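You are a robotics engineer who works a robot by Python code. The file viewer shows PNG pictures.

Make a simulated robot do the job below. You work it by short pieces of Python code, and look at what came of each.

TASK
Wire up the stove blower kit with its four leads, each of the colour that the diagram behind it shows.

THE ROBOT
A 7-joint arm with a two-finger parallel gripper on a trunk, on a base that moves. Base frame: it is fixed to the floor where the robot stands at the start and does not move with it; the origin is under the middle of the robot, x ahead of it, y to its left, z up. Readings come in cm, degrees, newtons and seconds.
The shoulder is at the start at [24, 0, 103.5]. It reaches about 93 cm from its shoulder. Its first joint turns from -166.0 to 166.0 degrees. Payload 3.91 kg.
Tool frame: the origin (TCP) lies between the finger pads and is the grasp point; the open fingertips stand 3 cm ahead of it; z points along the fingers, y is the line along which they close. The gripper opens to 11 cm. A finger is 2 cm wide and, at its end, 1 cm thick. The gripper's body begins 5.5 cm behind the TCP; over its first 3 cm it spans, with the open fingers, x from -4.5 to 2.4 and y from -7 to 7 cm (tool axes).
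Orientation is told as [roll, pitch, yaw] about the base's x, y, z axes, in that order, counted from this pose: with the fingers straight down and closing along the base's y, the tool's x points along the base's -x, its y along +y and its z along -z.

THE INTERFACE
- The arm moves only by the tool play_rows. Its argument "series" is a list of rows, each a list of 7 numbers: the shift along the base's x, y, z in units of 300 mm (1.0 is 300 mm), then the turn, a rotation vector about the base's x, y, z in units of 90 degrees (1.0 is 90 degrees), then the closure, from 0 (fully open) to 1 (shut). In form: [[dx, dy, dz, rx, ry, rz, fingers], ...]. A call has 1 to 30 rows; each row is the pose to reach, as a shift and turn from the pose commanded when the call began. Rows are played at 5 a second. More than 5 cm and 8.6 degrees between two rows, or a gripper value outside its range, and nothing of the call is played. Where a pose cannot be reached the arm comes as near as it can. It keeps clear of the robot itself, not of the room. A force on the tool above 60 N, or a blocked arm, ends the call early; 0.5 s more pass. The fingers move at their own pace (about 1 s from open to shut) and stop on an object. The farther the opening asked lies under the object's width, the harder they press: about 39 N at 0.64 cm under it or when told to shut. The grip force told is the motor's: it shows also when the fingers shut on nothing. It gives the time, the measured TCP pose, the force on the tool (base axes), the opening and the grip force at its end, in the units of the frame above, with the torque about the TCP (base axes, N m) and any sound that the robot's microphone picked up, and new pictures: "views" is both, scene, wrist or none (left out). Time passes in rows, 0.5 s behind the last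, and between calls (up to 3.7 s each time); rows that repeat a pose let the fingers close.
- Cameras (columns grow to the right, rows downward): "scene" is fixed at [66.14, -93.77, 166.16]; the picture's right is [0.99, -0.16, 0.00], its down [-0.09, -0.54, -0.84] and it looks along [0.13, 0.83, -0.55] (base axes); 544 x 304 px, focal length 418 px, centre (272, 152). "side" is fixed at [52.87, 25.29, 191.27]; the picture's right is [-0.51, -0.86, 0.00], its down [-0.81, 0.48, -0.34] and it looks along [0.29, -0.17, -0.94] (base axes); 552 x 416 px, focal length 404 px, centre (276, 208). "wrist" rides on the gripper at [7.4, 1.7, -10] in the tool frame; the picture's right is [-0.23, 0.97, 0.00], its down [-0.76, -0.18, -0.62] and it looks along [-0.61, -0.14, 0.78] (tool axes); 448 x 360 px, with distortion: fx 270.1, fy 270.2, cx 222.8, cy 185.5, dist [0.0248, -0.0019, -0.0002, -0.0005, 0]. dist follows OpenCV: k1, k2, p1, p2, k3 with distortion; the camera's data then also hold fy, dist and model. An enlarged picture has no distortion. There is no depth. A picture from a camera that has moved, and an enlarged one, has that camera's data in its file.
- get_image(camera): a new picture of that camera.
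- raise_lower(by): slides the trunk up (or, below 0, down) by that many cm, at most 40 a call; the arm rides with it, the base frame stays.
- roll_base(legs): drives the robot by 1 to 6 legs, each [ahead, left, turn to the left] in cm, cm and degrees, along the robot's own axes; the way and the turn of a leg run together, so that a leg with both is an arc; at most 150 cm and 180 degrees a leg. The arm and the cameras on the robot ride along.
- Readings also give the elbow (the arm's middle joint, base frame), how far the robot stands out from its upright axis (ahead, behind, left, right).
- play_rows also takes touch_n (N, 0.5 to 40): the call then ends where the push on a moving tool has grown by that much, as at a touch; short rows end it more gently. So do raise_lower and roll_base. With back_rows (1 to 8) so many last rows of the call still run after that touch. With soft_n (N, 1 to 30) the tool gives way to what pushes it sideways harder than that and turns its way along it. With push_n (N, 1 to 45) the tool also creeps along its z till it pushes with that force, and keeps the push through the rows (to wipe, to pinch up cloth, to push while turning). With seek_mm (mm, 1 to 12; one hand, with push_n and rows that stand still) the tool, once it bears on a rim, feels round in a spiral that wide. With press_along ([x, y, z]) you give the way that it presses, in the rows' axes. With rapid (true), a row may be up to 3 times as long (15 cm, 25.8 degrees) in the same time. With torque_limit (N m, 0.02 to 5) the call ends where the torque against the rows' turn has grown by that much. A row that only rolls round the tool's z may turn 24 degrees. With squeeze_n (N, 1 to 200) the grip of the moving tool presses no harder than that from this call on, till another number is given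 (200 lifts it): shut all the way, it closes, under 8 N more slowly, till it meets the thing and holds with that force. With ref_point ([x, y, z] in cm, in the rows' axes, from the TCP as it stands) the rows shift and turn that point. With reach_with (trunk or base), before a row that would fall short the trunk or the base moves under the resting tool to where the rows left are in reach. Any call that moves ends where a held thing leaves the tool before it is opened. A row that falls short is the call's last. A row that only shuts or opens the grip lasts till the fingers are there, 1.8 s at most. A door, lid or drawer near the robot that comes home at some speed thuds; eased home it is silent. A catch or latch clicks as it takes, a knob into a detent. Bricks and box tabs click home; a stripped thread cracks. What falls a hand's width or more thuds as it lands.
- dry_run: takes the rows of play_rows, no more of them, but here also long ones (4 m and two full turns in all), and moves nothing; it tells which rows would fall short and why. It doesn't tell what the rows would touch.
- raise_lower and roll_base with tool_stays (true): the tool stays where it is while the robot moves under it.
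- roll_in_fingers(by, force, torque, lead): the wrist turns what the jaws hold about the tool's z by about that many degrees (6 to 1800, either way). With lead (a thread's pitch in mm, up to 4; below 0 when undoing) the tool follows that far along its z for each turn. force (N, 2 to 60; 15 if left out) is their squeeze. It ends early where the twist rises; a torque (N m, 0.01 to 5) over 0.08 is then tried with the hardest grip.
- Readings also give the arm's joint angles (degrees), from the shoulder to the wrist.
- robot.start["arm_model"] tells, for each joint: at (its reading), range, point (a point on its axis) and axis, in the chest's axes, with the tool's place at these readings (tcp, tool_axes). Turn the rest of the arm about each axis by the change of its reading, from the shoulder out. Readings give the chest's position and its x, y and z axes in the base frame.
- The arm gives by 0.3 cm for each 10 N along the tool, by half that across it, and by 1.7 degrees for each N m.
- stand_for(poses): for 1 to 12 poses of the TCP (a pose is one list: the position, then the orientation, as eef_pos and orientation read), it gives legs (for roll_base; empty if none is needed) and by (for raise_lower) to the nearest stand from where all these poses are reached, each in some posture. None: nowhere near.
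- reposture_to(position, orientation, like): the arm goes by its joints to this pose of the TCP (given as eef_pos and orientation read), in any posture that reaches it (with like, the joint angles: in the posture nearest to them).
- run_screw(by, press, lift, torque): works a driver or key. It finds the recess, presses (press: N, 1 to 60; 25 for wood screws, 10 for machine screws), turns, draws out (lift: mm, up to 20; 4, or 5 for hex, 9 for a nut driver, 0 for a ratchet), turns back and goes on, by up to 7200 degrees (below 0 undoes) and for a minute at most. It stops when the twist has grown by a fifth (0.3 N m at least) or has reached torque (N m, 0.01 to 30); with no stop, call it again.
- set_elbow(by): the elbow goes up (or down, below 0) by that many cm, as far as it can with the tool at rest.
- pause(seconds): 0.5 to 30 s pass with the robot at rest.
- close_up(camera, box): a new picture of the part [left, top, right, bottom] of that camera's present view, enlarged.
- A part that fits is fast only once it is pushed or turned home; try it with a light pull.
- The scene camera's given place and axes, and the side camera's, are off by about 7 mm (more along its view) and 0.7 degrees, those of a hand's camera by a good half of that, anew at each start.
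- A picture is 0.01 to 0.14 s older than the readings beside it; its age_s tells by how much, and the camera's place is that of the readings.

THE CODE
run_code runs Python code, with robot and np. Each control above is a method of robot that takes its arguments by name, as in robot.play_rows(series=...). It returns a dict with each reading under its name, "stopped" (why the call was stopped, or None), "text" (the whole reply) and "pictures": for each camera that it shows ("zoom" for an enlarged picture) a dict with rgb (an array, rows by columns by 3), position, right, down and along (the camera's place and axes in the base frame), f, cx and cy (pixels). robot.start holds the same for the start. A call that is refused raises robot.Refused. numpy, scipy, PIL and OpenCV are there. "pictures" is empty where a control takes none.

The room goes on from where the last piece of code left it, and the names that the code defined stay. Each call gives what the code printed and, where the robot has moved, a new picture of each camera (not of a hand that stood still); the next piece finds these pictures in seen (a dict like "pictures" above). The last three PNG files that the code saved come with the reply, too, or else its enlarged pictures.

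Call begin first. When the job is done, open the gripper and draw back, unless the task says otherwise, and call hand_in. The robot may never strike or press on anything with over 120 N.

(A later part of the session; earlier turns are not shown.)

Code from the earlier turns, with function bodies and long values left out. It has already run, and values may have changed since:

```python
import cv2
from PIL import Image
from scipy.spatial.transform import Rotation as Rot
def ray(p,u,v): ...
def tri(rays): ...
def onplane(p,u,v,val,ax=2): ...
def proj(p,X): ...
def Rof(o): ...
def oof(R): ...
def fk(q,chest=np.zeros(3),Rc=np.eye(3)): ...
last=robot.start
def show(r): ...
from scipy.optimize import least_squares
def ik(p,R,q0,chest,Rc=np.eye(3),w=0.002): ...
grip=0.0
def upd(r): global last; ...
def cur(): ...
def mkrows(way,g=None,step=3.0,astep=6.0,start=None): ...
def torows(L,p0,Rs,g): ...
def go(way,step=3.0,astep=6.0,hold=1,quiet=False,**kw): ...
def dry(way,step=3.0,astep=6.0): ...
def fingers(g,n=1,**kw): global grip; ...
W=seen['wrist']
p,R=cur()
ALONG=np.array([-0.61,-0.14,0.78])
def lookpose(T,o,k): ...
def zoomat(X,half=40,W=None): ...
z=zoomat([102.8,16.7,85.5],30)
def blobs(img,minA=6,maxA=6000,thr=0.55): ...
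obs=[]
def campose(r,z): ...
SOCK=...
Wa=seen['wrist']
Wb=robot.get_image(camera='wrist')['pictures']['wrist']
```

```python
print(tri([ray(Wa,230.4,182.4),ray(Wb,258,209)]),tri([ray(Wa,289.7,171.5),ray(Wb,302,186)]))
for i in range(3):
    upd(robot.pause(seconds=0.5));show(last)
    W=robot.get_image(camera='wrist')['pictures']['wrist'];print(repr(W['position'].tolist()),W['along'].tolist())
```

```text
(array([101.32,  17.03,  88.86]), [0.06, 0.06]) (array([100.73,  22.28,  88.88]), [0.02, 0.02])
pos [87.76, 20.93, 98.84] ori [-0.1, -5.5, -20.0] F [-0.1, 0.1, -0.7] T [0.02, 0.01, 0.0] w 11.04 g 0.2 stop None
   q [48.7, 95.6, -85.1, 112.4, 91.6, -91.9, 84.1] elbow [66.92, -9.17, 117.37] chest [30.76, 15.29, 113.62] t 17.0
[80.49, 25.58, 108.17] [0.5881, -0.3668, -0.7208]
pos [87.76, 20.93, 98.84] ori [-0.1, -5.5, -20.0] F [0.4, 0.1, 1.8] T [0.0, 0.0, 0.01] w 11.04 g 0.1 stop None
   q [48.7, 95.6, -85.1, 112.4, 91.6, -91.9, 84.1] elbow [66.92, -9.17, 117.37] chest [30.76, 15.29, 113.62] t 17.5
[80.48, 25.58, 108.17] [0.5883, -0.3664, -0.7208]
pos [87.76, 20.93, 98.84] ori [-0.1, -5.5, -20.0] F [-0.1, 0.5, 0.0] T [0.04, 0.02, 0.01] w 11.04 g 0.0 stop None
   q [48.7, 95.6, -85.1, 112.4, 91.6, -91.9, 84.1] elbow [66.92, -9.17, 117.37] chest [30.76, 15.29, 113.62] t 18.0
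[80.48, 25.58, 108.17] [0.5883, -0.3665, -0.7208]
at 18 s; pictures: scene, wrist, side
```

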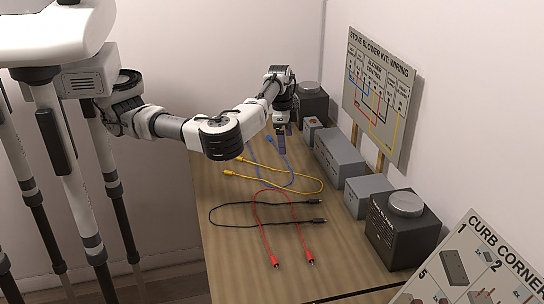

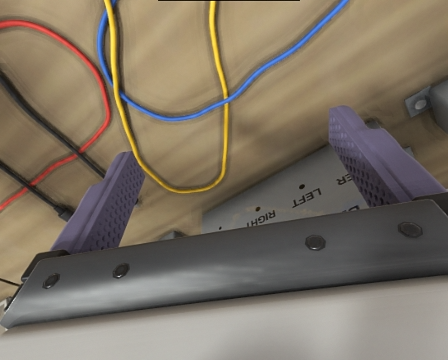

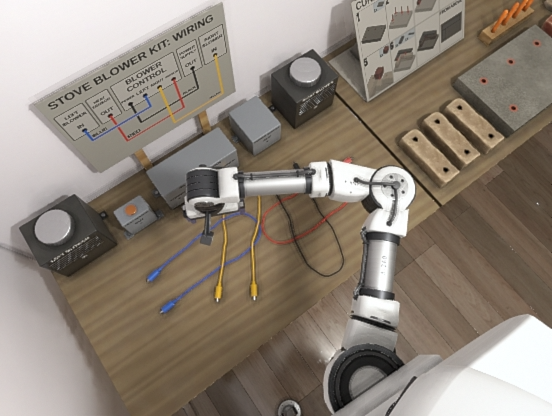

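```python
for k in SOCK: SOCK[k]=SOCK[k]+np.array([-1.6,0.2,3.3])
SOCK['left']=np.array([100.73,22.28,88.88]);SOCK['right']=np.array([101.32,17.03,88.86]);SOCK['sensor']=np.array([101.9,11.7,88.86]);SOCK['power']=np.array([100.15,27.6,88.88])
def observe(names,half=30,tol=1.5,verbose=True):
    W=robot.get_image(camera='wrist')['pictures']['wrist']
    p,R=cur()
    if verbose: print('  cam in tool',R.T@(W['position']-p),R.T@W['along'])
    for n in names:
        u,v=proj(W,SOCK[n])
        if not(20<u<428 and 20<v<245-0.11*u): continue
        z=zoomat(SOCK[n],half,W)
        dist=(SOCK[n]-z['position'])@z['along'];s=z['f']/dist
        B=blobs(z['rgb'],(0.12*s)**2*3,(0.42*s)**2*3.2)
        pr=proj(z,SOCK[n])
        B=[b for b in B if np.hypot(b[0]-pr[0],b[1]-pr[1])<tol*s]
        if B:
            b=min(B,key=lambda b:np.hypot(b[0]-pr[0],b[1]-pr[1]))
            obs.append(dict(n=n,uv=np.array(b[:2]),z={a:c for a,c in z.items() if a!='rgb'},p=p,R=R,d=max(b[2:])/s,rgb=z['rgb']))
            if verbose: print('   ',n,np.round((np.array(b[:2])-pr)/s,2),'dia',round(max(b[2:])/s,2),round(dist,1))
        elif verbose: print('   ',n,'none')
C4=['power','left','right','sensor']
observe(C4)
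T=np.array([101,19.5,88.9])
for o,k in [([0,-15,35],13),([0,-30,5.5],12),([0,-38,-25],14),([20,-30,5],13),([-20,-30,5],13),([0,-15,5],22)]:
    p,o=lookpose(T,o,k);p[2]=max(p[2],95);print(p,o)
    go([(p,o)],hold=3);observe(C4)
```

```text
cam in tool [  7.5    1.86 -10.1 ] [-0.61 -0.14  0.78]
    power none
    left [-0.01  0.05] dia 0.64 27.0
    right [-0.03  0.02] dia 0.63 29.3
[91.53 15.09 96.64] [0, -15, 35]
pos [91.45, 15.14, 96.71] ori [0.2, -14.7, 34.7] F [0.1, -0.7, -0.5] T [0.02, -0.01, -0.03] w 11.04 g 0.1 stop None
   q [59.5, 89.3, -85.0, 111.0, 87.0, -80.7, 17.0] elbow [62.19, -13.81, 113.4] chest [30.81, 15.3, 113.33] t 20.7
  cam in tool [ 7.36  1.7  -9.94] [-0.61 -0.14  0.78]
    power [-0.02 -0.05] dia 0.64 27.7
    left [ 0.04 -0.08] dia 0.63 26.3
    right [ 0.06 -0.11] dia 0.63 25.0
    sensor none
[89.87 20.12 95.  ] [0, -30, 5.5]
pos [89.84, 20.31, 95.03] ori [-0.5, -30.0, 6.2] F [-0.3, -0.6, 0.4] T [0.01, -0.03, 0.02] w 11.04 g 0.0 stop None
   q [57.1, 87.7, -88.7, 125.7, 61.7, -79.2, 64.9] elbow [63.39, -12.99, 111.26] chest [30.91, 15.39, 112.66] t 22.6
  cam in tool [  7.31   1.76 -10.02] [-0.61 -0.14  0.78]
    power [-0.06  0.17] dia 0.66 24.0
    left [0.04 0.13] dia 0.63 24.8
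    right [0.04 0.11] dia 0.63 25.6
    sensor none
[89.64 26.96 95.  ] [0, -38, -25]
pos [89.61, 26.67, 94.96] ori [-0.1, -38.0, -25.0] F [0.3, 0.0, -0.3] T [-0.01, 0.04, 0.0] w 11.04 g 0.0 stop None
   q [37.1, 87.7, -92.6, 122.0, 50.5, -101.4, 106.6] elbow [71.65, -3.46, 112.13] chest [30.8, 15.32, 113.53] t 24.5
  cam in tool [  7.39   1.96 -10.02] [-0.61 -0.14  0.78]
    power [0.11 0.22] dia 0.65 22.1
    left [0.2  0.16] dia 0.62 25.4
    right [0.21 0.15] dia 0.61 28.7
    sensor [0.27 0.1 ] dia 0.42 32.0
[89.26 16.71 95.  ] [20, -30, 5]
pos [89.31, 16.67, 95.17] ori [19.9, -30.1, 4.9] F [-0.9, -0.2, 0.0] T [0.02, 0.0, -0.02] w 11.04 g 0.1 stop None
   q [71.5, 80.8, -88.7, 124.0, 75.6, -61.5, 43.3] elbow [55.35, -16.98, 108.37] chest [30.8, 15.35, 113.96] t 26.8
  cam in tool [ 7.38  1.84 -9.95] [-0.61 -0.14  0.78]
    power [0.12 0.23] dia 0.64 27.0
    left [0.18 0.17] dia 0.63 26.4
    right [0.19 0.15] dia 0.63 25.8
    sensor [0.25 0.09] dia 0.45 25.2
[89.27 23.67 95.  ] [-20, -30, 5]
pos [89.31, 23.7, 94.9] ori [-19.8, -30.3, 5.0] F [0.6, 0.0, 1.0] T [0.02, -0.02, 0.0] w 11.04 g 0.1 stop None
   q [40.0, 94.5, -96.4, 122.3, 57.7, -96.5, 82.9] elbow [70.74, -4.83, 116.57] chest [30.81, 15.37, 113.97] t 28.9
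  cam in tool [  7.33   1.9  -10.05] [-0.6  -0.14  0.78]
    power [-0.03  0.07] dia 0.65 22.8
    left [0.11 0.05] dia 0.62 25.1
    right [0.14 0.03] dia 0.61 27.3
    sensor [0.24 0.  ] dia 0.42 29.5
[ 83.39  21.05 102.  ] [0, -15, 5]
pos [83.34, 21.04, 102.02] ori [0.3, -14.5, 5.0] F [-0.1, -0.8, 0.6] T [0.03, 0.0, -0.04] w 11.04 g 0.2 stop None
   q [55.3, 90.5, -78.2, 126.9, 84.2, -93.1, 66.0] elbow [64.14, -12.28, 115.7] chest [30.8, 15.33, 114.62] t 30.6
  cam in tool [ 7.25  1.79 -9.95] [-0.61 -0.14  0.78]
    power [0.04 0.1 ] dia 0.65 33.3
    left [0.09 0.04] dia 0.63 34.1
    right [0.09 0.02] dia 0.63 34.9
    sensor [ 0.14 -0.03] dia 0.44 35.8
at 31 s; pictures: scene, wrist, side, 084_zoom.png, 085_zoom.png, 086_zoom.png
```

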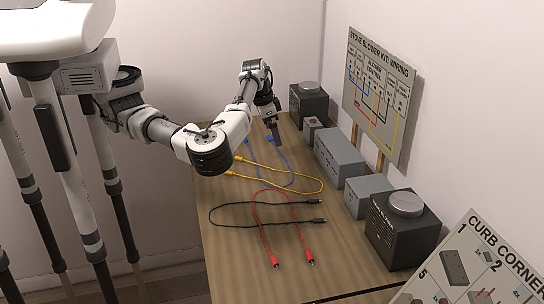

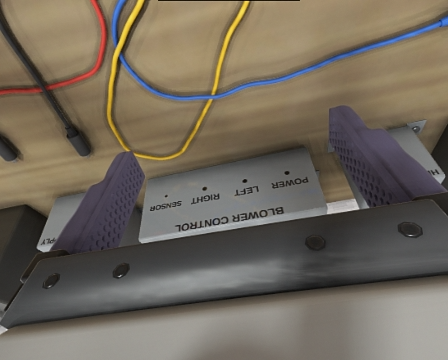

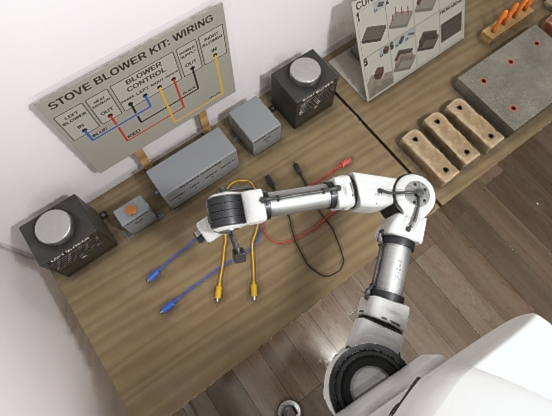

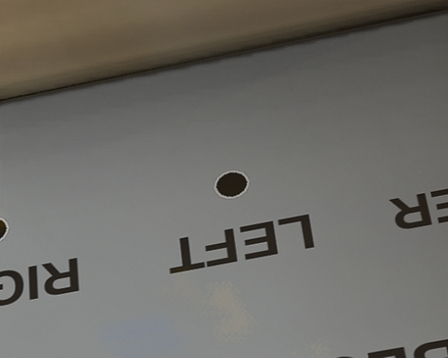

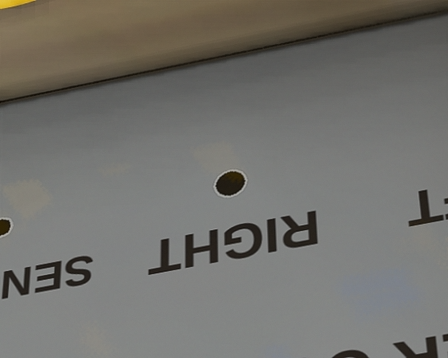

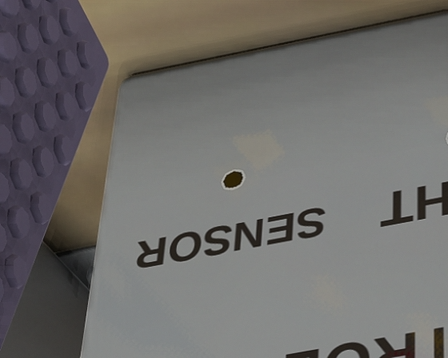

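```python
def camM(z): 
    M=np.array([z['right'],z['down'],z['along']]).T
    U,_,Vt=np.linalg.svd(M);return U@Vt
def corr(z,x):
    M=camM(z);M2=M@Rot.from_rotvec(np.radians(x[3:6])).as_matrix()
    zz=dict(z);zz['position']=np.array(z['position'])+M@x[:3]
    zz['right'],zz['down'],zz['along']=M2.T
    return zz
def ba(obs,useeef=False):
    names=sorted({o['n'] for o in obs})
    def res(x):
        r=[]
        for o in obs:
            z=corr(o['z'],x);X=x[6+3*names.index(o['n']):][:3]
            r+=list((proj(z,X)-o['uv'])*((X-z['position'])@z['along'])/z['f'])
        return np.r_[r,x[:3]*0.02/0.4,x[3:6]*0.02/0.4]
    s=least_squares(res,np.r_[np.zeros(6),np.concatenate([SOCK[n] for n in names])])
    cov=np.linalg.inv(s.jac.T@s.jac)*np.mean(s.fun**2)
    sd=np.sqrt(np.diag(cov))
    print('cam',s.x[:6],sd[:6],'rms',np.sqrt(np.mean(s.fun[:-6]**2)))
    for i,n in enumerate(names): print(n,s.x[6+3*i:][:3],sd[6+3*i:][:3])
    return s.x[:6],{n:s.x[6+3*i:][:3] for i,n in enumerate(names)},s
CX,SS,s=ba(obs)
print(s.fun[:-6].reshape(-1,2).T)
```

```text
cam [-0.49  0.17 -0.92  0.01  0.05  0.25] [0.05 0.05 0.08 0.09 0.09 0.15] rms 0.0239860972314261
left [100.87  21.98  88.98] [0.03 0.03 0.03]
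power [100.33  27.41  89.01] [0.03 0.03 0.03]
right [101.41  16.55  88.95] [0.03 0.03 0.04]
sensor [101.95  11.16  88.92] [0.04 0.04 0.04]
[[ 0.    0.01  0.01  0.01  0.01  0.03  0.05  0.07  0.01  0.01  0.    0.02 -0.05 -0.04 -0.04  0.01 -0.03 -0.04 -0.05 -0.03  0.03  0.01 -0.02  0.  ]
 [ 0.02  0.02  0.    0.    0.01 -0.02 -0.03 -0.03  0.03  0.02  0.01 -0.01 -0.01 -0.01 -0.01 -0.01  0.01 -0.   -0.    0.   -0.01 -0.    0.    0.01]]
at 31 s; pictures: none, as the robot has not moved
```

```python
SOCK.update(SS)
def C(z): return corr(z,CX)
YAW=5.7;N=np.array([np.cos(np.radians(YAW)),np.sin(np.radians(YAW)),0]);Lf=np.array([-N[1],N[0],0])
def online(y): return SOCK['left']+Lf*(y-SOCK['left'][1])/Lf[1]
for n,y in [('supply',-2.2),('rblow',-19.8),('heat',39.5),('lblow',56)]: SOCK[n]=online(y)
def zoomat(X,half=40,W=None):
    W=W or robot.get_image(camera='wrist')['pictures']['wrist']
    u,v=proj(C(W),X)
    hw=half*448/360
    u=np.clip(u,hw,448-hw);v=np.clip(v,half,360-half)
    return robot.close_up(camera='wrist',box=[int(u-hw),int(v-half),int(u+hw),int(v+half)])['pictures']['zoom']
def strip(imgs,fn,cols=3):
    H=max(i.shape[0] for i in imgs);Wd=max(i.shape[1] for i in imgs);rows=(len(imgs)+cols-1)//cols
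    out=np.zeros((H*rows,Wd*min(cols,len(imgs)),3),np.uint8)
    for k,i in enumerate(imgs): out[(k//cols)*H:(k//cols)*H+i.shape[0],(k%cols)*Wd:(k%cols)*Wd+i.shape[1]]=i
    Image.fromarray(out).save(fn)
Z={}
for n in ['supply','rblow']:
    Z[n]=[]
    for o,k in [([0,-15,5.7],13),([0,-30,30],13),([0,-30,-20],13)]:
        p,o=lookpose(SOCK[n],o,k);p[2]=max(p[2],95)
        go([(p,o)],hold=3);Z[n].append(zoomat(SOCK[n],30))
strip([z['rgb'] for n in Z for z in Z[n]],'a.png')
```

```text
pos [93.07, -1.26, 96.38] ori [-0.3, -14.7, 5.7] F [0.6, -0.2, 0.4] T [-0.01, 0.0, 0.0] w 11.04 g 0.0 stop None
   q [71.4, 83.5, -83.0, 103.7, 78.7, -85.0, 25.8] elbow [55.72, -17.51, 111.73] chest [30.72, 15.3, 115.19] t 33.1
pos [91.88, -6.54, 95.27] ori [0.1, -30.5, 30.1] F [-0.4, -0.9, -0.2] T [0.01, 0.03, -0.01] w 11.04 g 0.0 stop None
   q [83.7, 74.6, -80.8, 103.2, 83.8, -72.5, -13.5] elbow [48.27, -18.96, 106.08] chest [30.72, 15.3, 115.22] t 34.9
pos [92.63, 3.36, 95.05] ori [0.0, -29.9, -20.2] F [0.1, 0.3, -0.4] T [0.01, -0.01, 0.01] w 11.04 g 0.0 stop None
   q [70.0, 74.9, -84.5, 117.9, 51.7, -88.8, 63.8] elbow [56.12, -16.13, 106.06] chest [30.75, 15.26, 115.18] t 37.4
pos [94.73, -18.76, 96.76] ori [0.0, -15.1, 5.7] F [-0.6, 0.0, 0.1] T [0.01, 0.01, 0.02] w 11.04 g 0.1 stop None
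   q [74.5, 81.3, -77.7, 80.0, 79.5, -85.3, -1.9] elbow [53.47, -18.27, 110.56] chest [30.74, 15.34, 115.44] t 39.7
pos [93.8, -24.21, 94.98] ori [-0.2, -30.0, 29.9] F [-0.3, 0.6, 0.1] T [0.02, 0.01, 0.03] w 11.04 g 0.1 stop None
   q [79.0, 74.7, -71.8, 70.9, 89.2, -79.0, -42.3] elbow [51.09, -18.23, 106.84] chest [30.74, 15.26, 115.2] t 41.4
pos [94.26, -14.09, 94.93] ori [-0.1, -30.0, -19.6] F [0.2, 0.0, -0.2] T [-0.01, 0.02, 0.01] w 11.04 g 0.1 stop None
   q [80.7, 74.4, -80.3, 101.6, 58.1, -78.5, 37.7] elbow [49.94, -18.53, 105.59] chest [30.85, 15.23, 114.96] t 43.9
at 44 s; pictures: scene, wrist, side, a.png
```

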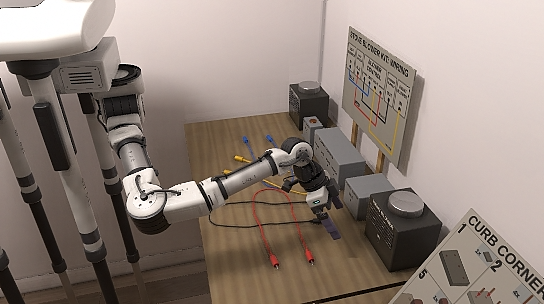

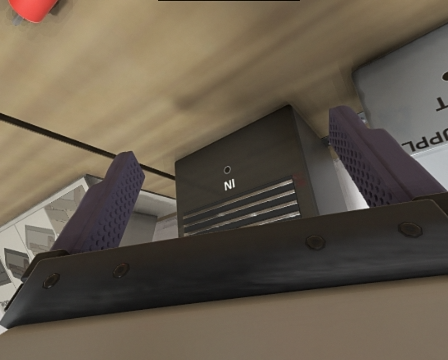

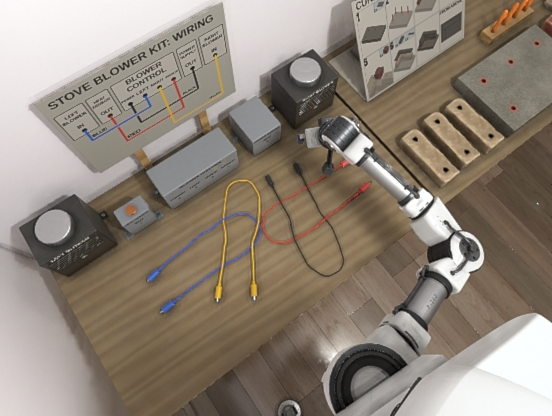

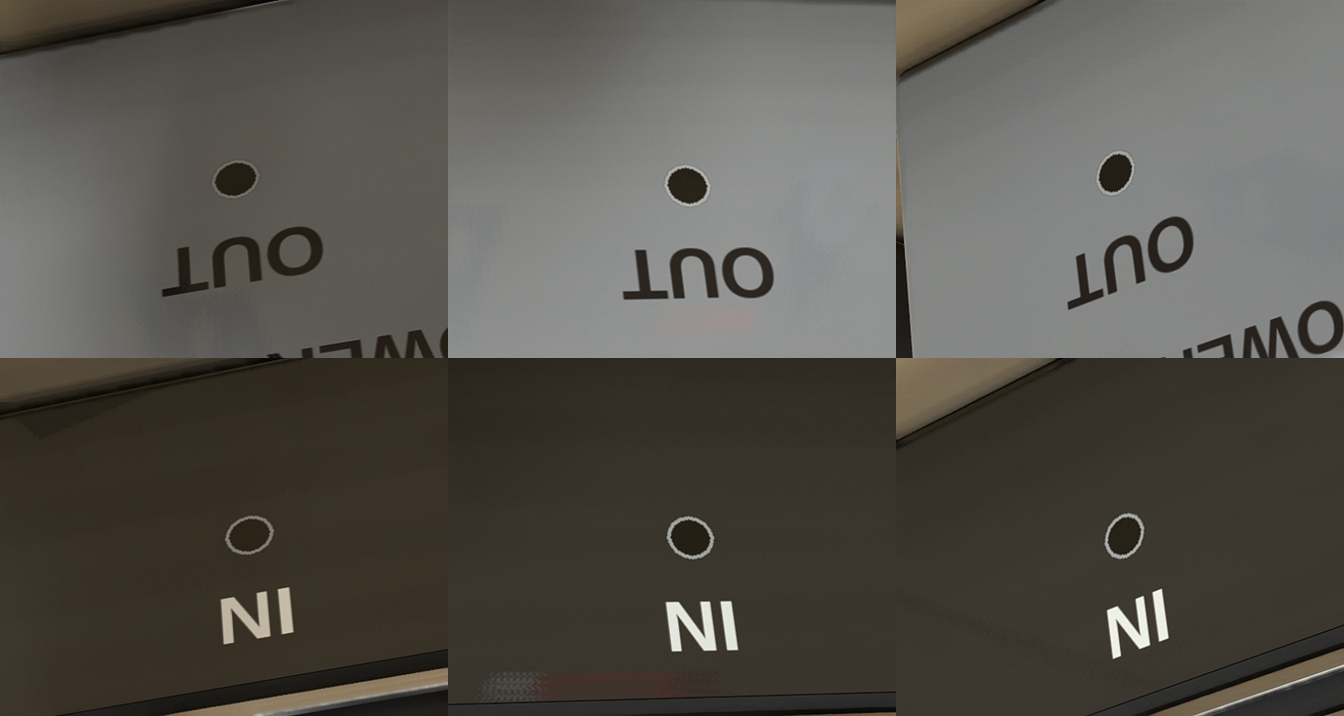

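```python
def ring(z,X,tol=1.2):
    zc=C(z);pr=proj(zc,X);s=z['f']/((X-zc['position'])@zc['along'])
    g=cv2.cvtColor(np.ascontiguousarray(z['rgb']),cv2.COLOR_RGB2GRAY)
    g=cv2.GaussianBlur(g,(0,0),0.7)
    th=cv2.morphologyEx(g,cv2.MORPH_TOPHAT,np.ones((9,9),np.uint8))
    best=None
    for t in [25,18,12,35]:
        cs,hh=cv2.findContours((th>t).astype(np.uint8),cv2.RETR_CCOMP,cv2.CHAIN_APPROX_NONE)
        for c,h in zip(cs,hh[0] if hh is not None else []):
            if h[3]<0 or len(c)<20: continue
            (x,y),(a,b),an=cv2.fitEllipse(c)
            if np.hypot(x-pr[0],y-pr[1])<tol*s and 0.33<max(a,b)/s<0.8 and abs(cv2.contourArea(c)/(np.pi*a*b/4)-1)<0.05:
                if best is None or np.hypot(x-pr[0],y-pr[1])<best[2]: best=(x,y,np.hypot(x-pr[0],y-pr[1]),max(a,b)/s)
        if best: return best
    return None
def trisock(n):
    rr=[]
    for z in Z[n]:
        b=ring(z,SOCK[n]);print(n,b and np.round(b,2))
        if b: rr.append(ray(C(z),b[0],b[1]))
    X,e=tri(rr);print(n,X,e,'depth',(X-SOCK['left'])@N);return X
for n in ['supply','rblow']: SOCK[n]=trisock(n)
go([([88,-5,100],[0,-25,5.7]),([86,30,100],[0,-25,5.7])])
for n in ['heat','lblow']:
    Z[n]=[]
    for o,k in [([0,-30,30],13),([0,-15,5.7],13),([0,-30,-10 if n=='lblow' else -20],13)]:
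        p,o=lookpose(SOCK[n],o,k);p[2]=max(p[2],95.5)
        if n=='lblow' and o[2]<0: p[1]=min(p[1],57.5)
        go([(p,o)],hold=3);Z[n].append(zoomat(SOCK[n],30))
strip([z['rgb'] for n in ['heat','lblow'] for z in Z[n]],'a.png')
for n in ['heat','lblow']: SOCK[n]=trisock(n)
```

```text
supply [235.08 178.65   8.59   0.72]
supply [239.04 185.36  13.36   0.72]
supply [218.84 172.76   9.03   0.71]
supply [102.98  -2.08  89.11] [0.07, 0.05, 0.12] depth -0.28841450644003297
rblow [249.01 176.62  23.37   0.68]
rblow [242.01 179.16  16.5    0.67]
rblow [227.93 177.53   7.69   0.67]
rblow [104.82 -19.54  89.  ] [0.13, 0.06, 0.09] depth -0.19076635711946022
pos [86.18, 30.08, 99.86] ori [0.1, -24.9, 5.4] F [-0.5, -0.1, 0.6] T [-0.02, 0.02, 0.04] w 11.04 g 0.0 stop None
   q [40.9, 81.9, -80.6, 125.0, 64.3, -96.1, 74.1] elbow [70.0, -5.55, 110.77] chest [30.87, 15.16, 115.41] t 47.9
pos [87.88, 35.04, 95.6] ori [0.3, -30.1, 29.8] F [-0.7, 0.4, 0.2] T [-0.05, 0.0, 0.02] w 11.04 g 0.0 stop None
   q [40.4, 78.6, -86.5, 122.3, 58.9, -79.6, 51.4] elbow [70.24, -4.82, 107.92] chest [30.73, 15.2, 115.16] t 49.6
pos [88.57, 40.35, 96.83] ori [0.1, -14.9, 5.7] F [0.3, -0.1, -0.4] T [-0.02, -0.03, 0.01] w 11.04 g 0.1 stop None
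   q [22.3, 81.4, -81.3, 105.6, 69.3, -96.8, 74.4] elbow [75.01, 5.34, 110.46] chest [30.69, 15.32, 115.21] t 51.3
pos [88.62, 45.33, 95.34] ori [-0.2, -29.9, -19.8] F [1.0, 0.0, -0.3] T [0.02, -0.03, 0.01] w 11.04 g 0.1 stop None
   q [10.0, 84.8, -89.6, 101.9, 56.8, -102.2, 108.4] elbow [76.59, 12.51, 112.45] chest [30.82, 15.41, 115.73] t 53.0
pos [86.19, 51.74, 95.41] ori [0.1, -30.1, 30.0] F [0.2, 0.1, 0.6] T [-0.03, -0.04, -0.03] w 11.04 g 0.0 stop None
   q [13.6, 85.4, -90.8, 107.8, 57.9, -78.1, 67.2] elbow [76.4, 10.14, 113.26] chest [30.78, 15.29, 116.05] t 55.7
pos [86.74, 56.74, 96.95] ori [-0.2, -15.2, 6.0] F [0.6, 0.1, -0.3] T [0.01, -0.01, 0.0] w 11.04 g 0.1 stop None
   q [-2.6, 86.2, -85.2, 85.2, 70.7, -92.4, 80.9] elbow [76.56, 21.04, 114.3] chest [30.78, 15.3, 116.09] t 57.3
pos [86.29, 57.3, 95.62] ori [0.2, -29.6, -10.2] F [-0.4, 0.1, -0.9] T [0.0, -0.01, 0.04] w 11.04 g 0.1 stop None
   q [-6.3, 86.5, -90.5, 88.8, 57.7, -96.9, 103.9] elbow [76.01, 23.01, 113.79] chest [30.79, 15.3, 116.09] t 58.8
heat [200.49 181.06  25.38   0.52]
heat [206.39 182.2   20.79   0.51]
heat [203.2  187.9   23.44   0.5 ]
heat [99.11 39.1  88.94] [0.07, 0.08, 0.03] depth -0.05086991465997093
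lblow [171.61 178.16  54.94   0.68]
lblow [169.08 183.26  59.45   0.67]
lblow [172.07 208.54  61.31   0.66]
lblow [97.37 55.02 89.07] [0.08, 0.06, 0.13] depth -0.19757029757593303
at 59 s; pictures: scene, wrist, side, a.png
```

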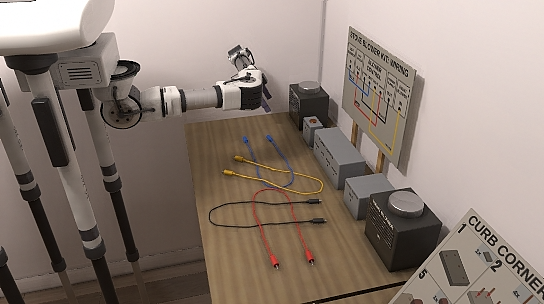

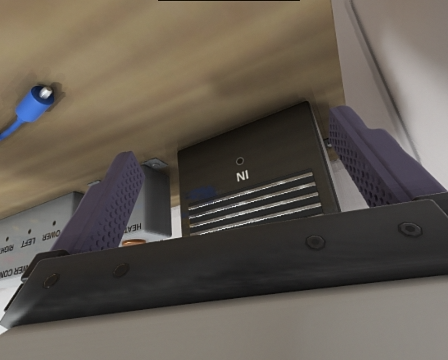

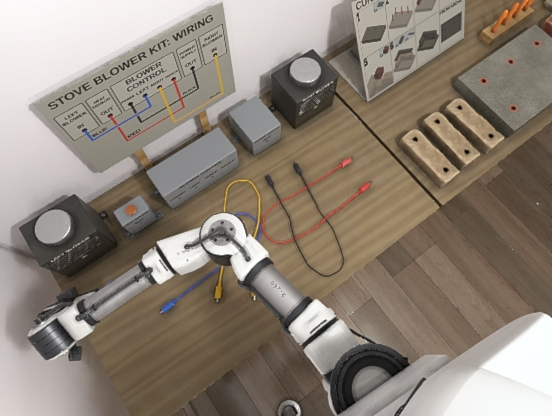

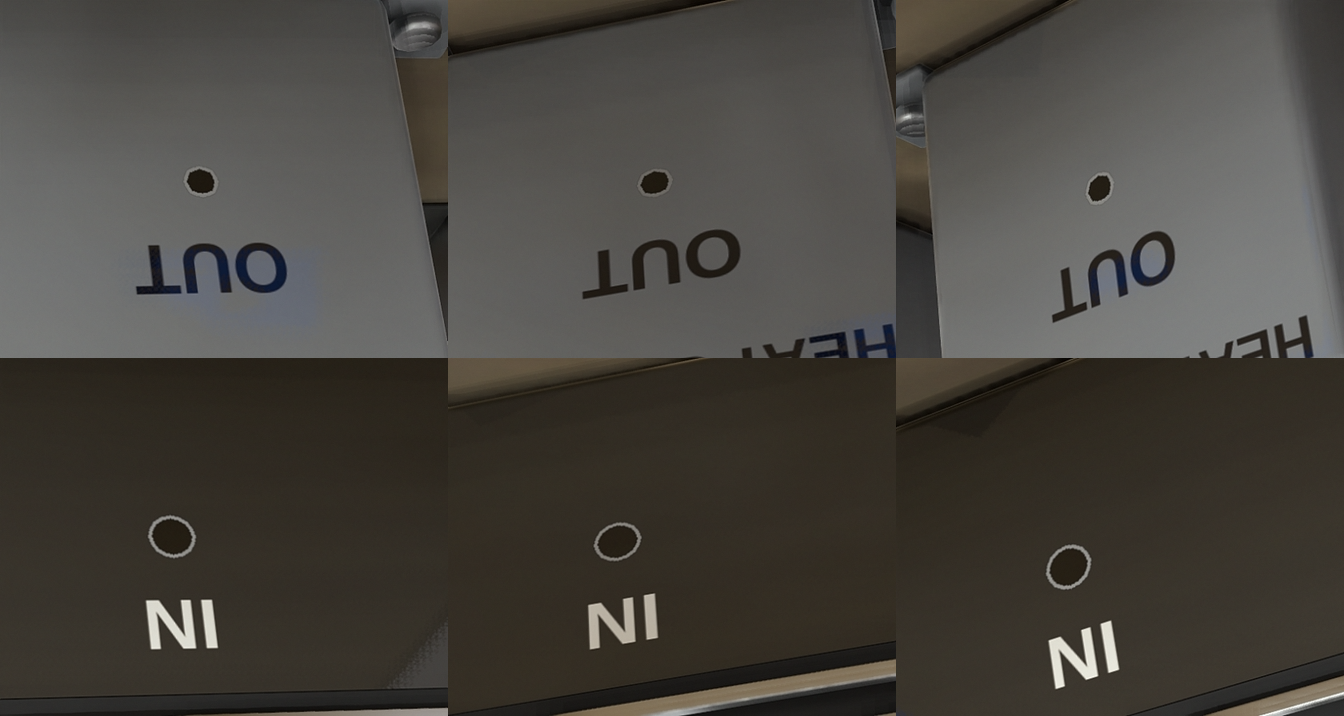

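```python
go([([84,40,101],[0,-10,10]),([86,8,101],[0,0,40])])
PA=np.array([93.3,2.9,85.9]);PB=np.array([92.2,-6,85.9])
V=[]
for o,k in [([0,5,70],12),([0,10,5],12),([0,5,-50],12)]:
    p,o=lookpose(PA,o,k);print(p)
    go([(p,o)],hold=3);V.append(zoomat(PA,45))
strip([z['rgb'] for z in V],'a.png')
```

```text
pos [85.84, 7.42, 100.86] ori [-0.1, -0.4, 39.9] F [-0.6, -0.2, 0.0] T [0.01, 0.0, 0.01] w 11.04 g 0.2 stop None
   q [64.7, 83.5, -77.1, 112.6, 88.7, -104.0, 7.2] elbow [59.39, -15.78, 112.32] chest [30.66, 15.33, 115.86] t 62.8
[89.51 -2.61 95.86]
pos [89.66, -2.24, 96.11] ori [-0.2, 5.1, 70.1] F [0.7, 0.4, 0.6] T [0.01, 0.02, 0.0] w 11.04 g 0.1 stop None
   q [67.1, 83.0, -83.0, 99.7, 80.8, -101.9, -38.8] elbow [58.16, -16.39, 111.91] chest [30.68, 15.35, 115.86] t 64.7
[87.59  4.09 96.39]
pos [87.67, 4.4, 96.14] ori [0.2, 10.1, 4.9] F [-0.1, 0.7, -0.5] T [0.01, 0.03, 0.03] w 11.04 g 0.0 stop None
   q [60.9, 77.4, -78.5, 100.1, 85.2, -111.8, 33.8] elbow [60.95, -13.68, 108.46] chest [30.67, 15.36, 115.86] t 67.6
[90.42  8.94 95.86]
pos [90.48, 8.75, 96.05] ori [-0.2, 5.2, -49.8] F [0.7, 0.6, 0.0] T [-0.01, 0.0, 0.0] w 11.04 g 0.0 stop None
   q [58.9, 84.7, -84.7, 100.3, 90.9, -96.2, 91.5] elbow [62.34, -13.44, 112.49] chest [30.67, 15.35, 115.83] t 70.3
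at 70 s; pictures: scene, wrist, side, a.png
```

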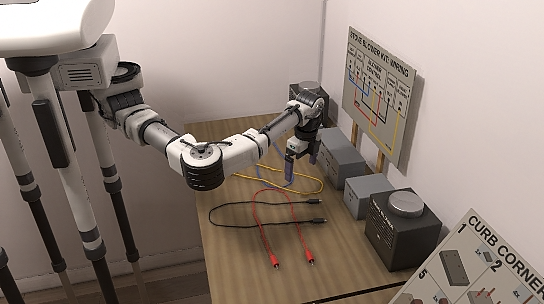

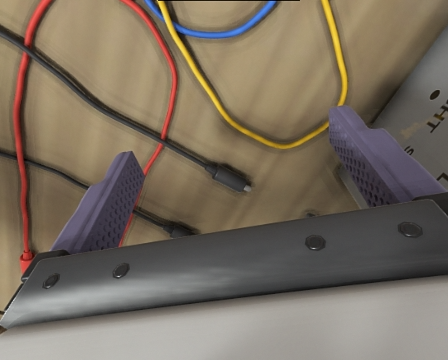

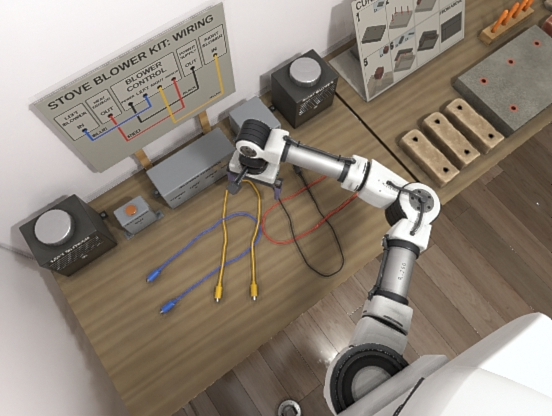

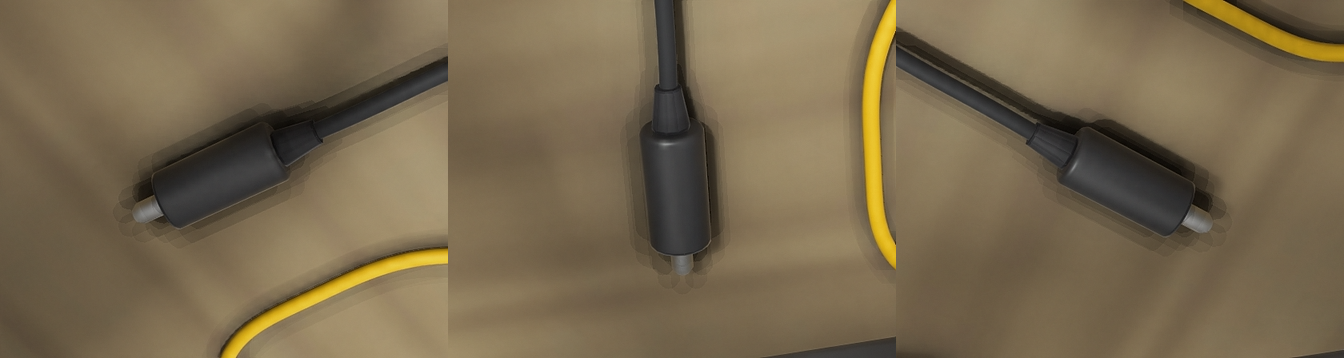

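```python
Vc=[C(z) for z in V]
tip,e=tri([ray(Vc[0],133,215),ray(Vc[1],235,276),ray(Vc[2],315,227)]);print(tip,e)
rear,e=tri([ray(Vc[0],319,131),ray(Vc[1],220,90),ray(Vc[2],137,133)]);print(rear,e)
ax=(tip-rear);print(np.linalg.norm(ax),ax/np.linalg.norm(ax));ax/=np.linalg.norm(ax)
PM=dict(pin=0.95,pr=0.275,body=3.0,br=0.75,rel=1.2)
def circ(c,a,r,n=40):
    u=np.cross(a,[0.01,0.02,1]);u/=np.linalg.norm(u);v=np.cross(a,u)
    return [c+r*(np.cos(t)*u+np.sin(t)*v) for t in np.linspace(0,2*np.pi,n)]
def drawplug(z,tip,a,pm=None,sc=2,extra=[]):
    pm=pm or PM;zc=C(z)
    im=cv2.resize(np.ascontiguousarray(z['rgb']),None,fx=sc,fy=sc,interpolation=cv2.INTER_CUBIC)
    im=(255*(im/255.)**0.7).astype(np.uint8)
    def pl(P,col): cv2.polylines(im,[np.int32([((proj(zc,X)+0.5)*sc-0.5)*16 for X in P])],False,col,1,cv2.LINE_AA,4)
    if tip is not None:
        for s,r in [(0.2,pm['pr']),(pm['pin'],pm['br']),(pm['pin']+pm['body'],pm['br']),(pm['pin']+pm['body']+pm['rel'],0.3)]:
            pl(circ(tip-a*s,a,r),(0,255,0))
        pl([tip,tip-a*6],(255,0,255))
    for P in extra: pl(P,(0,255,255))
    return im
strip([drawplug(z,tip,ax)[100:620,180:720] for z in V],'a.png')
```

```text
[95.93  2.65 85.78] [0.1, 0.12, 0.02]
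[90.94  3.03 85.82] [0.1, 0.11, 0.02]
5.0027302968239304 [ 1.   -0.07 -0.01]
at 70 s; pictures: a.png
```

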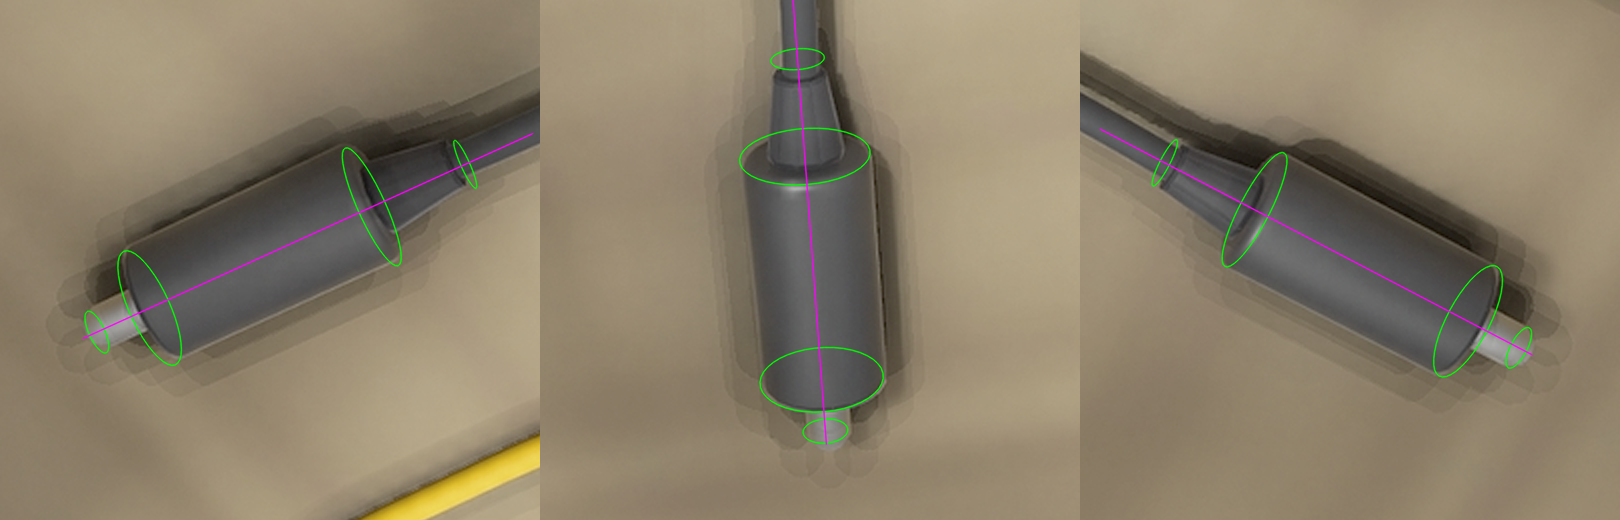

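```python
PM=dict(pin=1.0,pr=0.275,body=2.95,br=0.75,rel=1.1)
tipA,axA=tip,ax
go([([86,-1.5,96],[0,-25,-4])],hold=2)
fingers(0.72,3)
W=robot.get_image(camera='wrist')['pictures']['wrist']
def toolpose(z):
    M=camM(z);R=M@MT.T
    return np.array(z['position'])-R@CT,R
# nominal mount, from the mean of the readings
MT=np.mean([o['R'].T@camM(o['z']) for o in obs],axis=0);U,_,Vt=np.linalg.svd(MT);MT=U@Vt
CT=np.mean([o['R'].T@(np.array(o['z']['position'])-o['p']) for o in obs],axis=0)
print(MT.T,CT)
p,R=toolpose(W);print(p,oof(R))
z=robot.close_up(camera='wrist',box=[140,100,310,237])['pictures']['zoom']
w=last['grip_width']/2
ex=[[p+R@np.array([x,s*w,zz]) for x,zz in [(1,-2),(1,3),(-1,3),(-1,-2)]] for s in (1,-1)]
Image.fromarray(drawplug(z,None,None,extra=ex)).save('a.png')
```

```text
pos [86.02, -1.42, 95.69] ori [0.4, -25.1, -4.5] F [0.1, 0.2, 0.1] T [-0.01, -0.01, 0.02] w 11.04 g 0.0 stop None
   q [86.3, 84.2, -88.9, 124.2, 69.0, -75.3, 43.8] elbow [46.62, -20.33, 111.92] chest [30.77, 15.35, 115.49] t 72.8
pos [85.97, -1.43, 95.72] ori [0.4, -25.1, -4.5] F [0.1, 1.2, -0.7] T [0.0, 0.01, -0.01] w 3.04 g 0.0 stop None
   q [86.3, 84.2, -88.9, 124.3, 69.0, -75.4, 43.8] elbow [46.62, -20.33, 111.92] chest [30.75, 15.34, 115.5] t 74.8
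[[-0.23  0.97 -0.  ]
 [-0.76 -0.18 -0.62]
 [-0.61 -0.14  0.78]] [  7.35   1.84 -10.  ]
[85.98 -1.48 95.79] [  0.41 -25.15  -4.4 ]
at 75 s; pictures: scene, wrist, side, a.png
```

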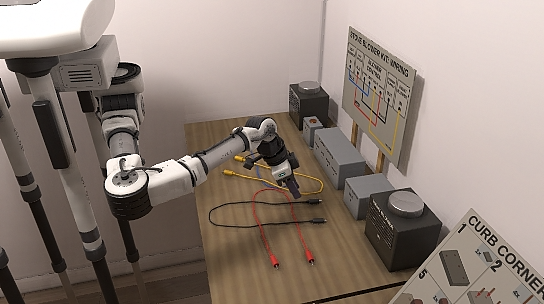

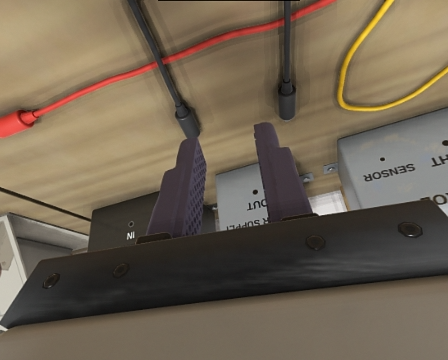

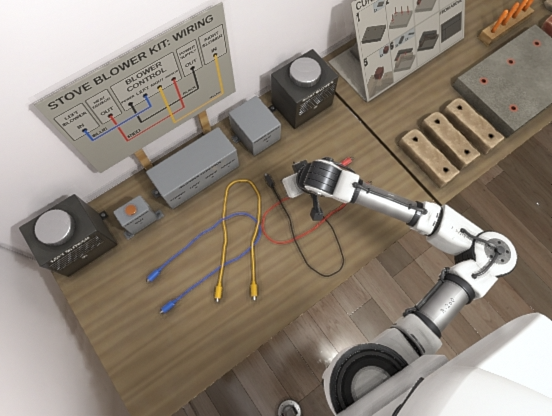

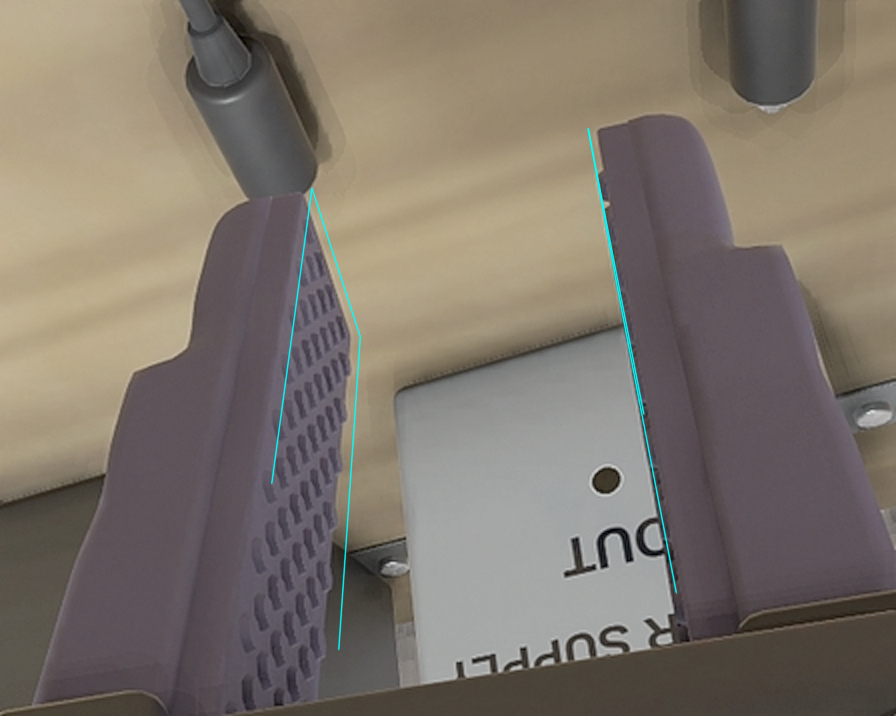

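```python
ZP=85.8
def truepose():
    W=robot.get_image(camera='wrist')['pictures']['wrist'];return toolpose(W)
def lookplug(P,yaw,pitch=0,k=13,half=40,side=3.0):
    R=Rof([0,pitch,yaw]);p=np.array(P)-k*(R@np.array([-0.36,-0.03,0.93]))
    go([(p,R)],hold=3);z=zoomat(P,half);return z
zB=lookplug([93.5,-6,85.8],-4,k=10)
Image.fromarray(drawplug(zB,None,None)).save('a.png')
```

```text
pos [89.84, -5.44, 95.28] ori [0.4, -0.1, -3.8] F [0.5, 0.4, 0.4] T [0.02, -0.02, -0.01] w 3.04 g 0.1 stop None
   q [71.3, 88.6, -88.3, 96.2, 89.1, -91.5, 28.8] elbow [56.01, -17.73, 114.96] chest [30.75, 15.34, 115.5] t 76.5
at 77 s; pictures: scene, wrist, side, a.png
```

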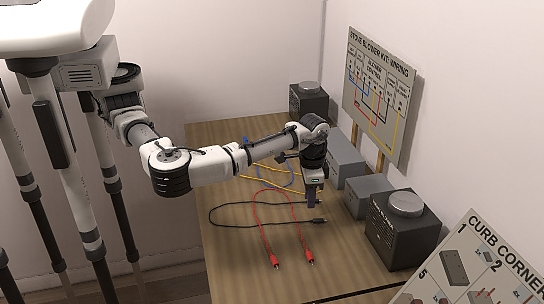

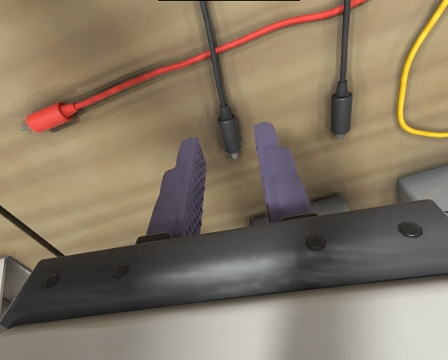

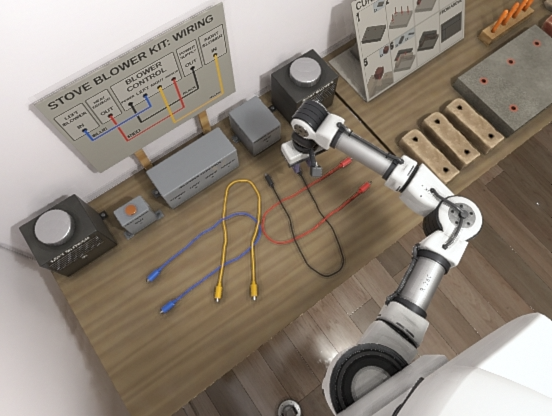

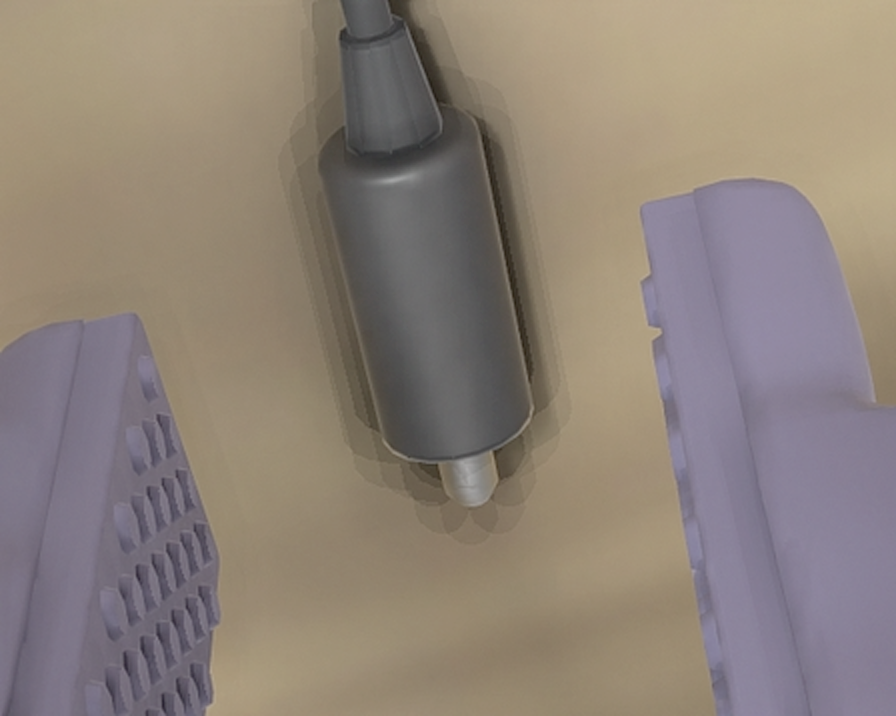

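```python
def plugfrom(z,t,r,sc=2,zp=None):
    zp=zp or ZP;zc=C(z)
    a=onplane(zc,t[0]/sc,t[1]/sc,zp);b=onplane(zc,r[0]/sc,r[1]/sc,zp)
    d=a-b;L=np.linalg.norm(d);d/=L
    print('tip',a,'len',round(L,2),'yaw',round(np.degrees(np.arctan2(d[1],d[0])),1))
    return a,d
tipB,axB=plugfrom(zB,(474,503),(371,25))
Image.fromarray(drawplug(zB,tipB,axB)).save('b.png')
TILT=25
def grasppose(tip,a,back=2.3,clear=0.12,zt=85.05,tilt=None):
    yaw=np.degrees(np.arctan2(a[1],a[0]));R=Rof([0,-(tilt or TILT),yaw])
    c=tip-a*(PM['pin']+back);c[2]=zt+clear
    return c-R@np.array([1,0,3.]),R
def settle(p,R,n=2,tol=0.05,atol=0.3):
    for i in range(n):
        pt,Rt=truepose()
        e=p-pt;ea=Rot.from_matrix(R@Rt.T).as_rotvec(degrees=True)
        if np.linalg.norm(e)<tol and np.linalg.norm(ea)<atol: break
        upd(robot.play_rows(series=[[*map(float,e/30),*map(float,ea/90),float(grip)]]*3))
    pt,Rt=truepose();print('settled err',p-pt,Rot.from_matrix(R@Rt.T).as_rotvec(degrees=True));return pt,Rt
pg,Rg=grasppose(tipB,axB)
go([(pg+[0,0,4],Rg),(pg+[0,0,1.5],Rg)],hold=2)
settle(pg+[0,0,1.5],Rg)
z=zoomat(tipB-axB*2.5,60)
Image.fromarray(drawplug(z,tipB,axB)).save('a.png')
```

```text
tip [95.07 -6.21 85.8 ] len 5.05 yaw -5.2
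pos [91.61, -5.96, 89.69] ori [-0.3, -24.8, -5.3] F [0.2, -0.3, 0.4] T [0.01, 0.02, -0.03] w 3.04 g 0.0 stop None
   q [81.4, 80.0, -94.1, 109.2, 64.5, -69.2, 36.5] elbow [49.69, -19.24, 109.29] chest [30.9, 15.27, 115.78] t 78.4
settled err [ 0.13 -0.16  0.19] [ 0.44  0.11 -0.1 ]
at 80 s; pictures: scene, wrist, side, b.png, a.png
```

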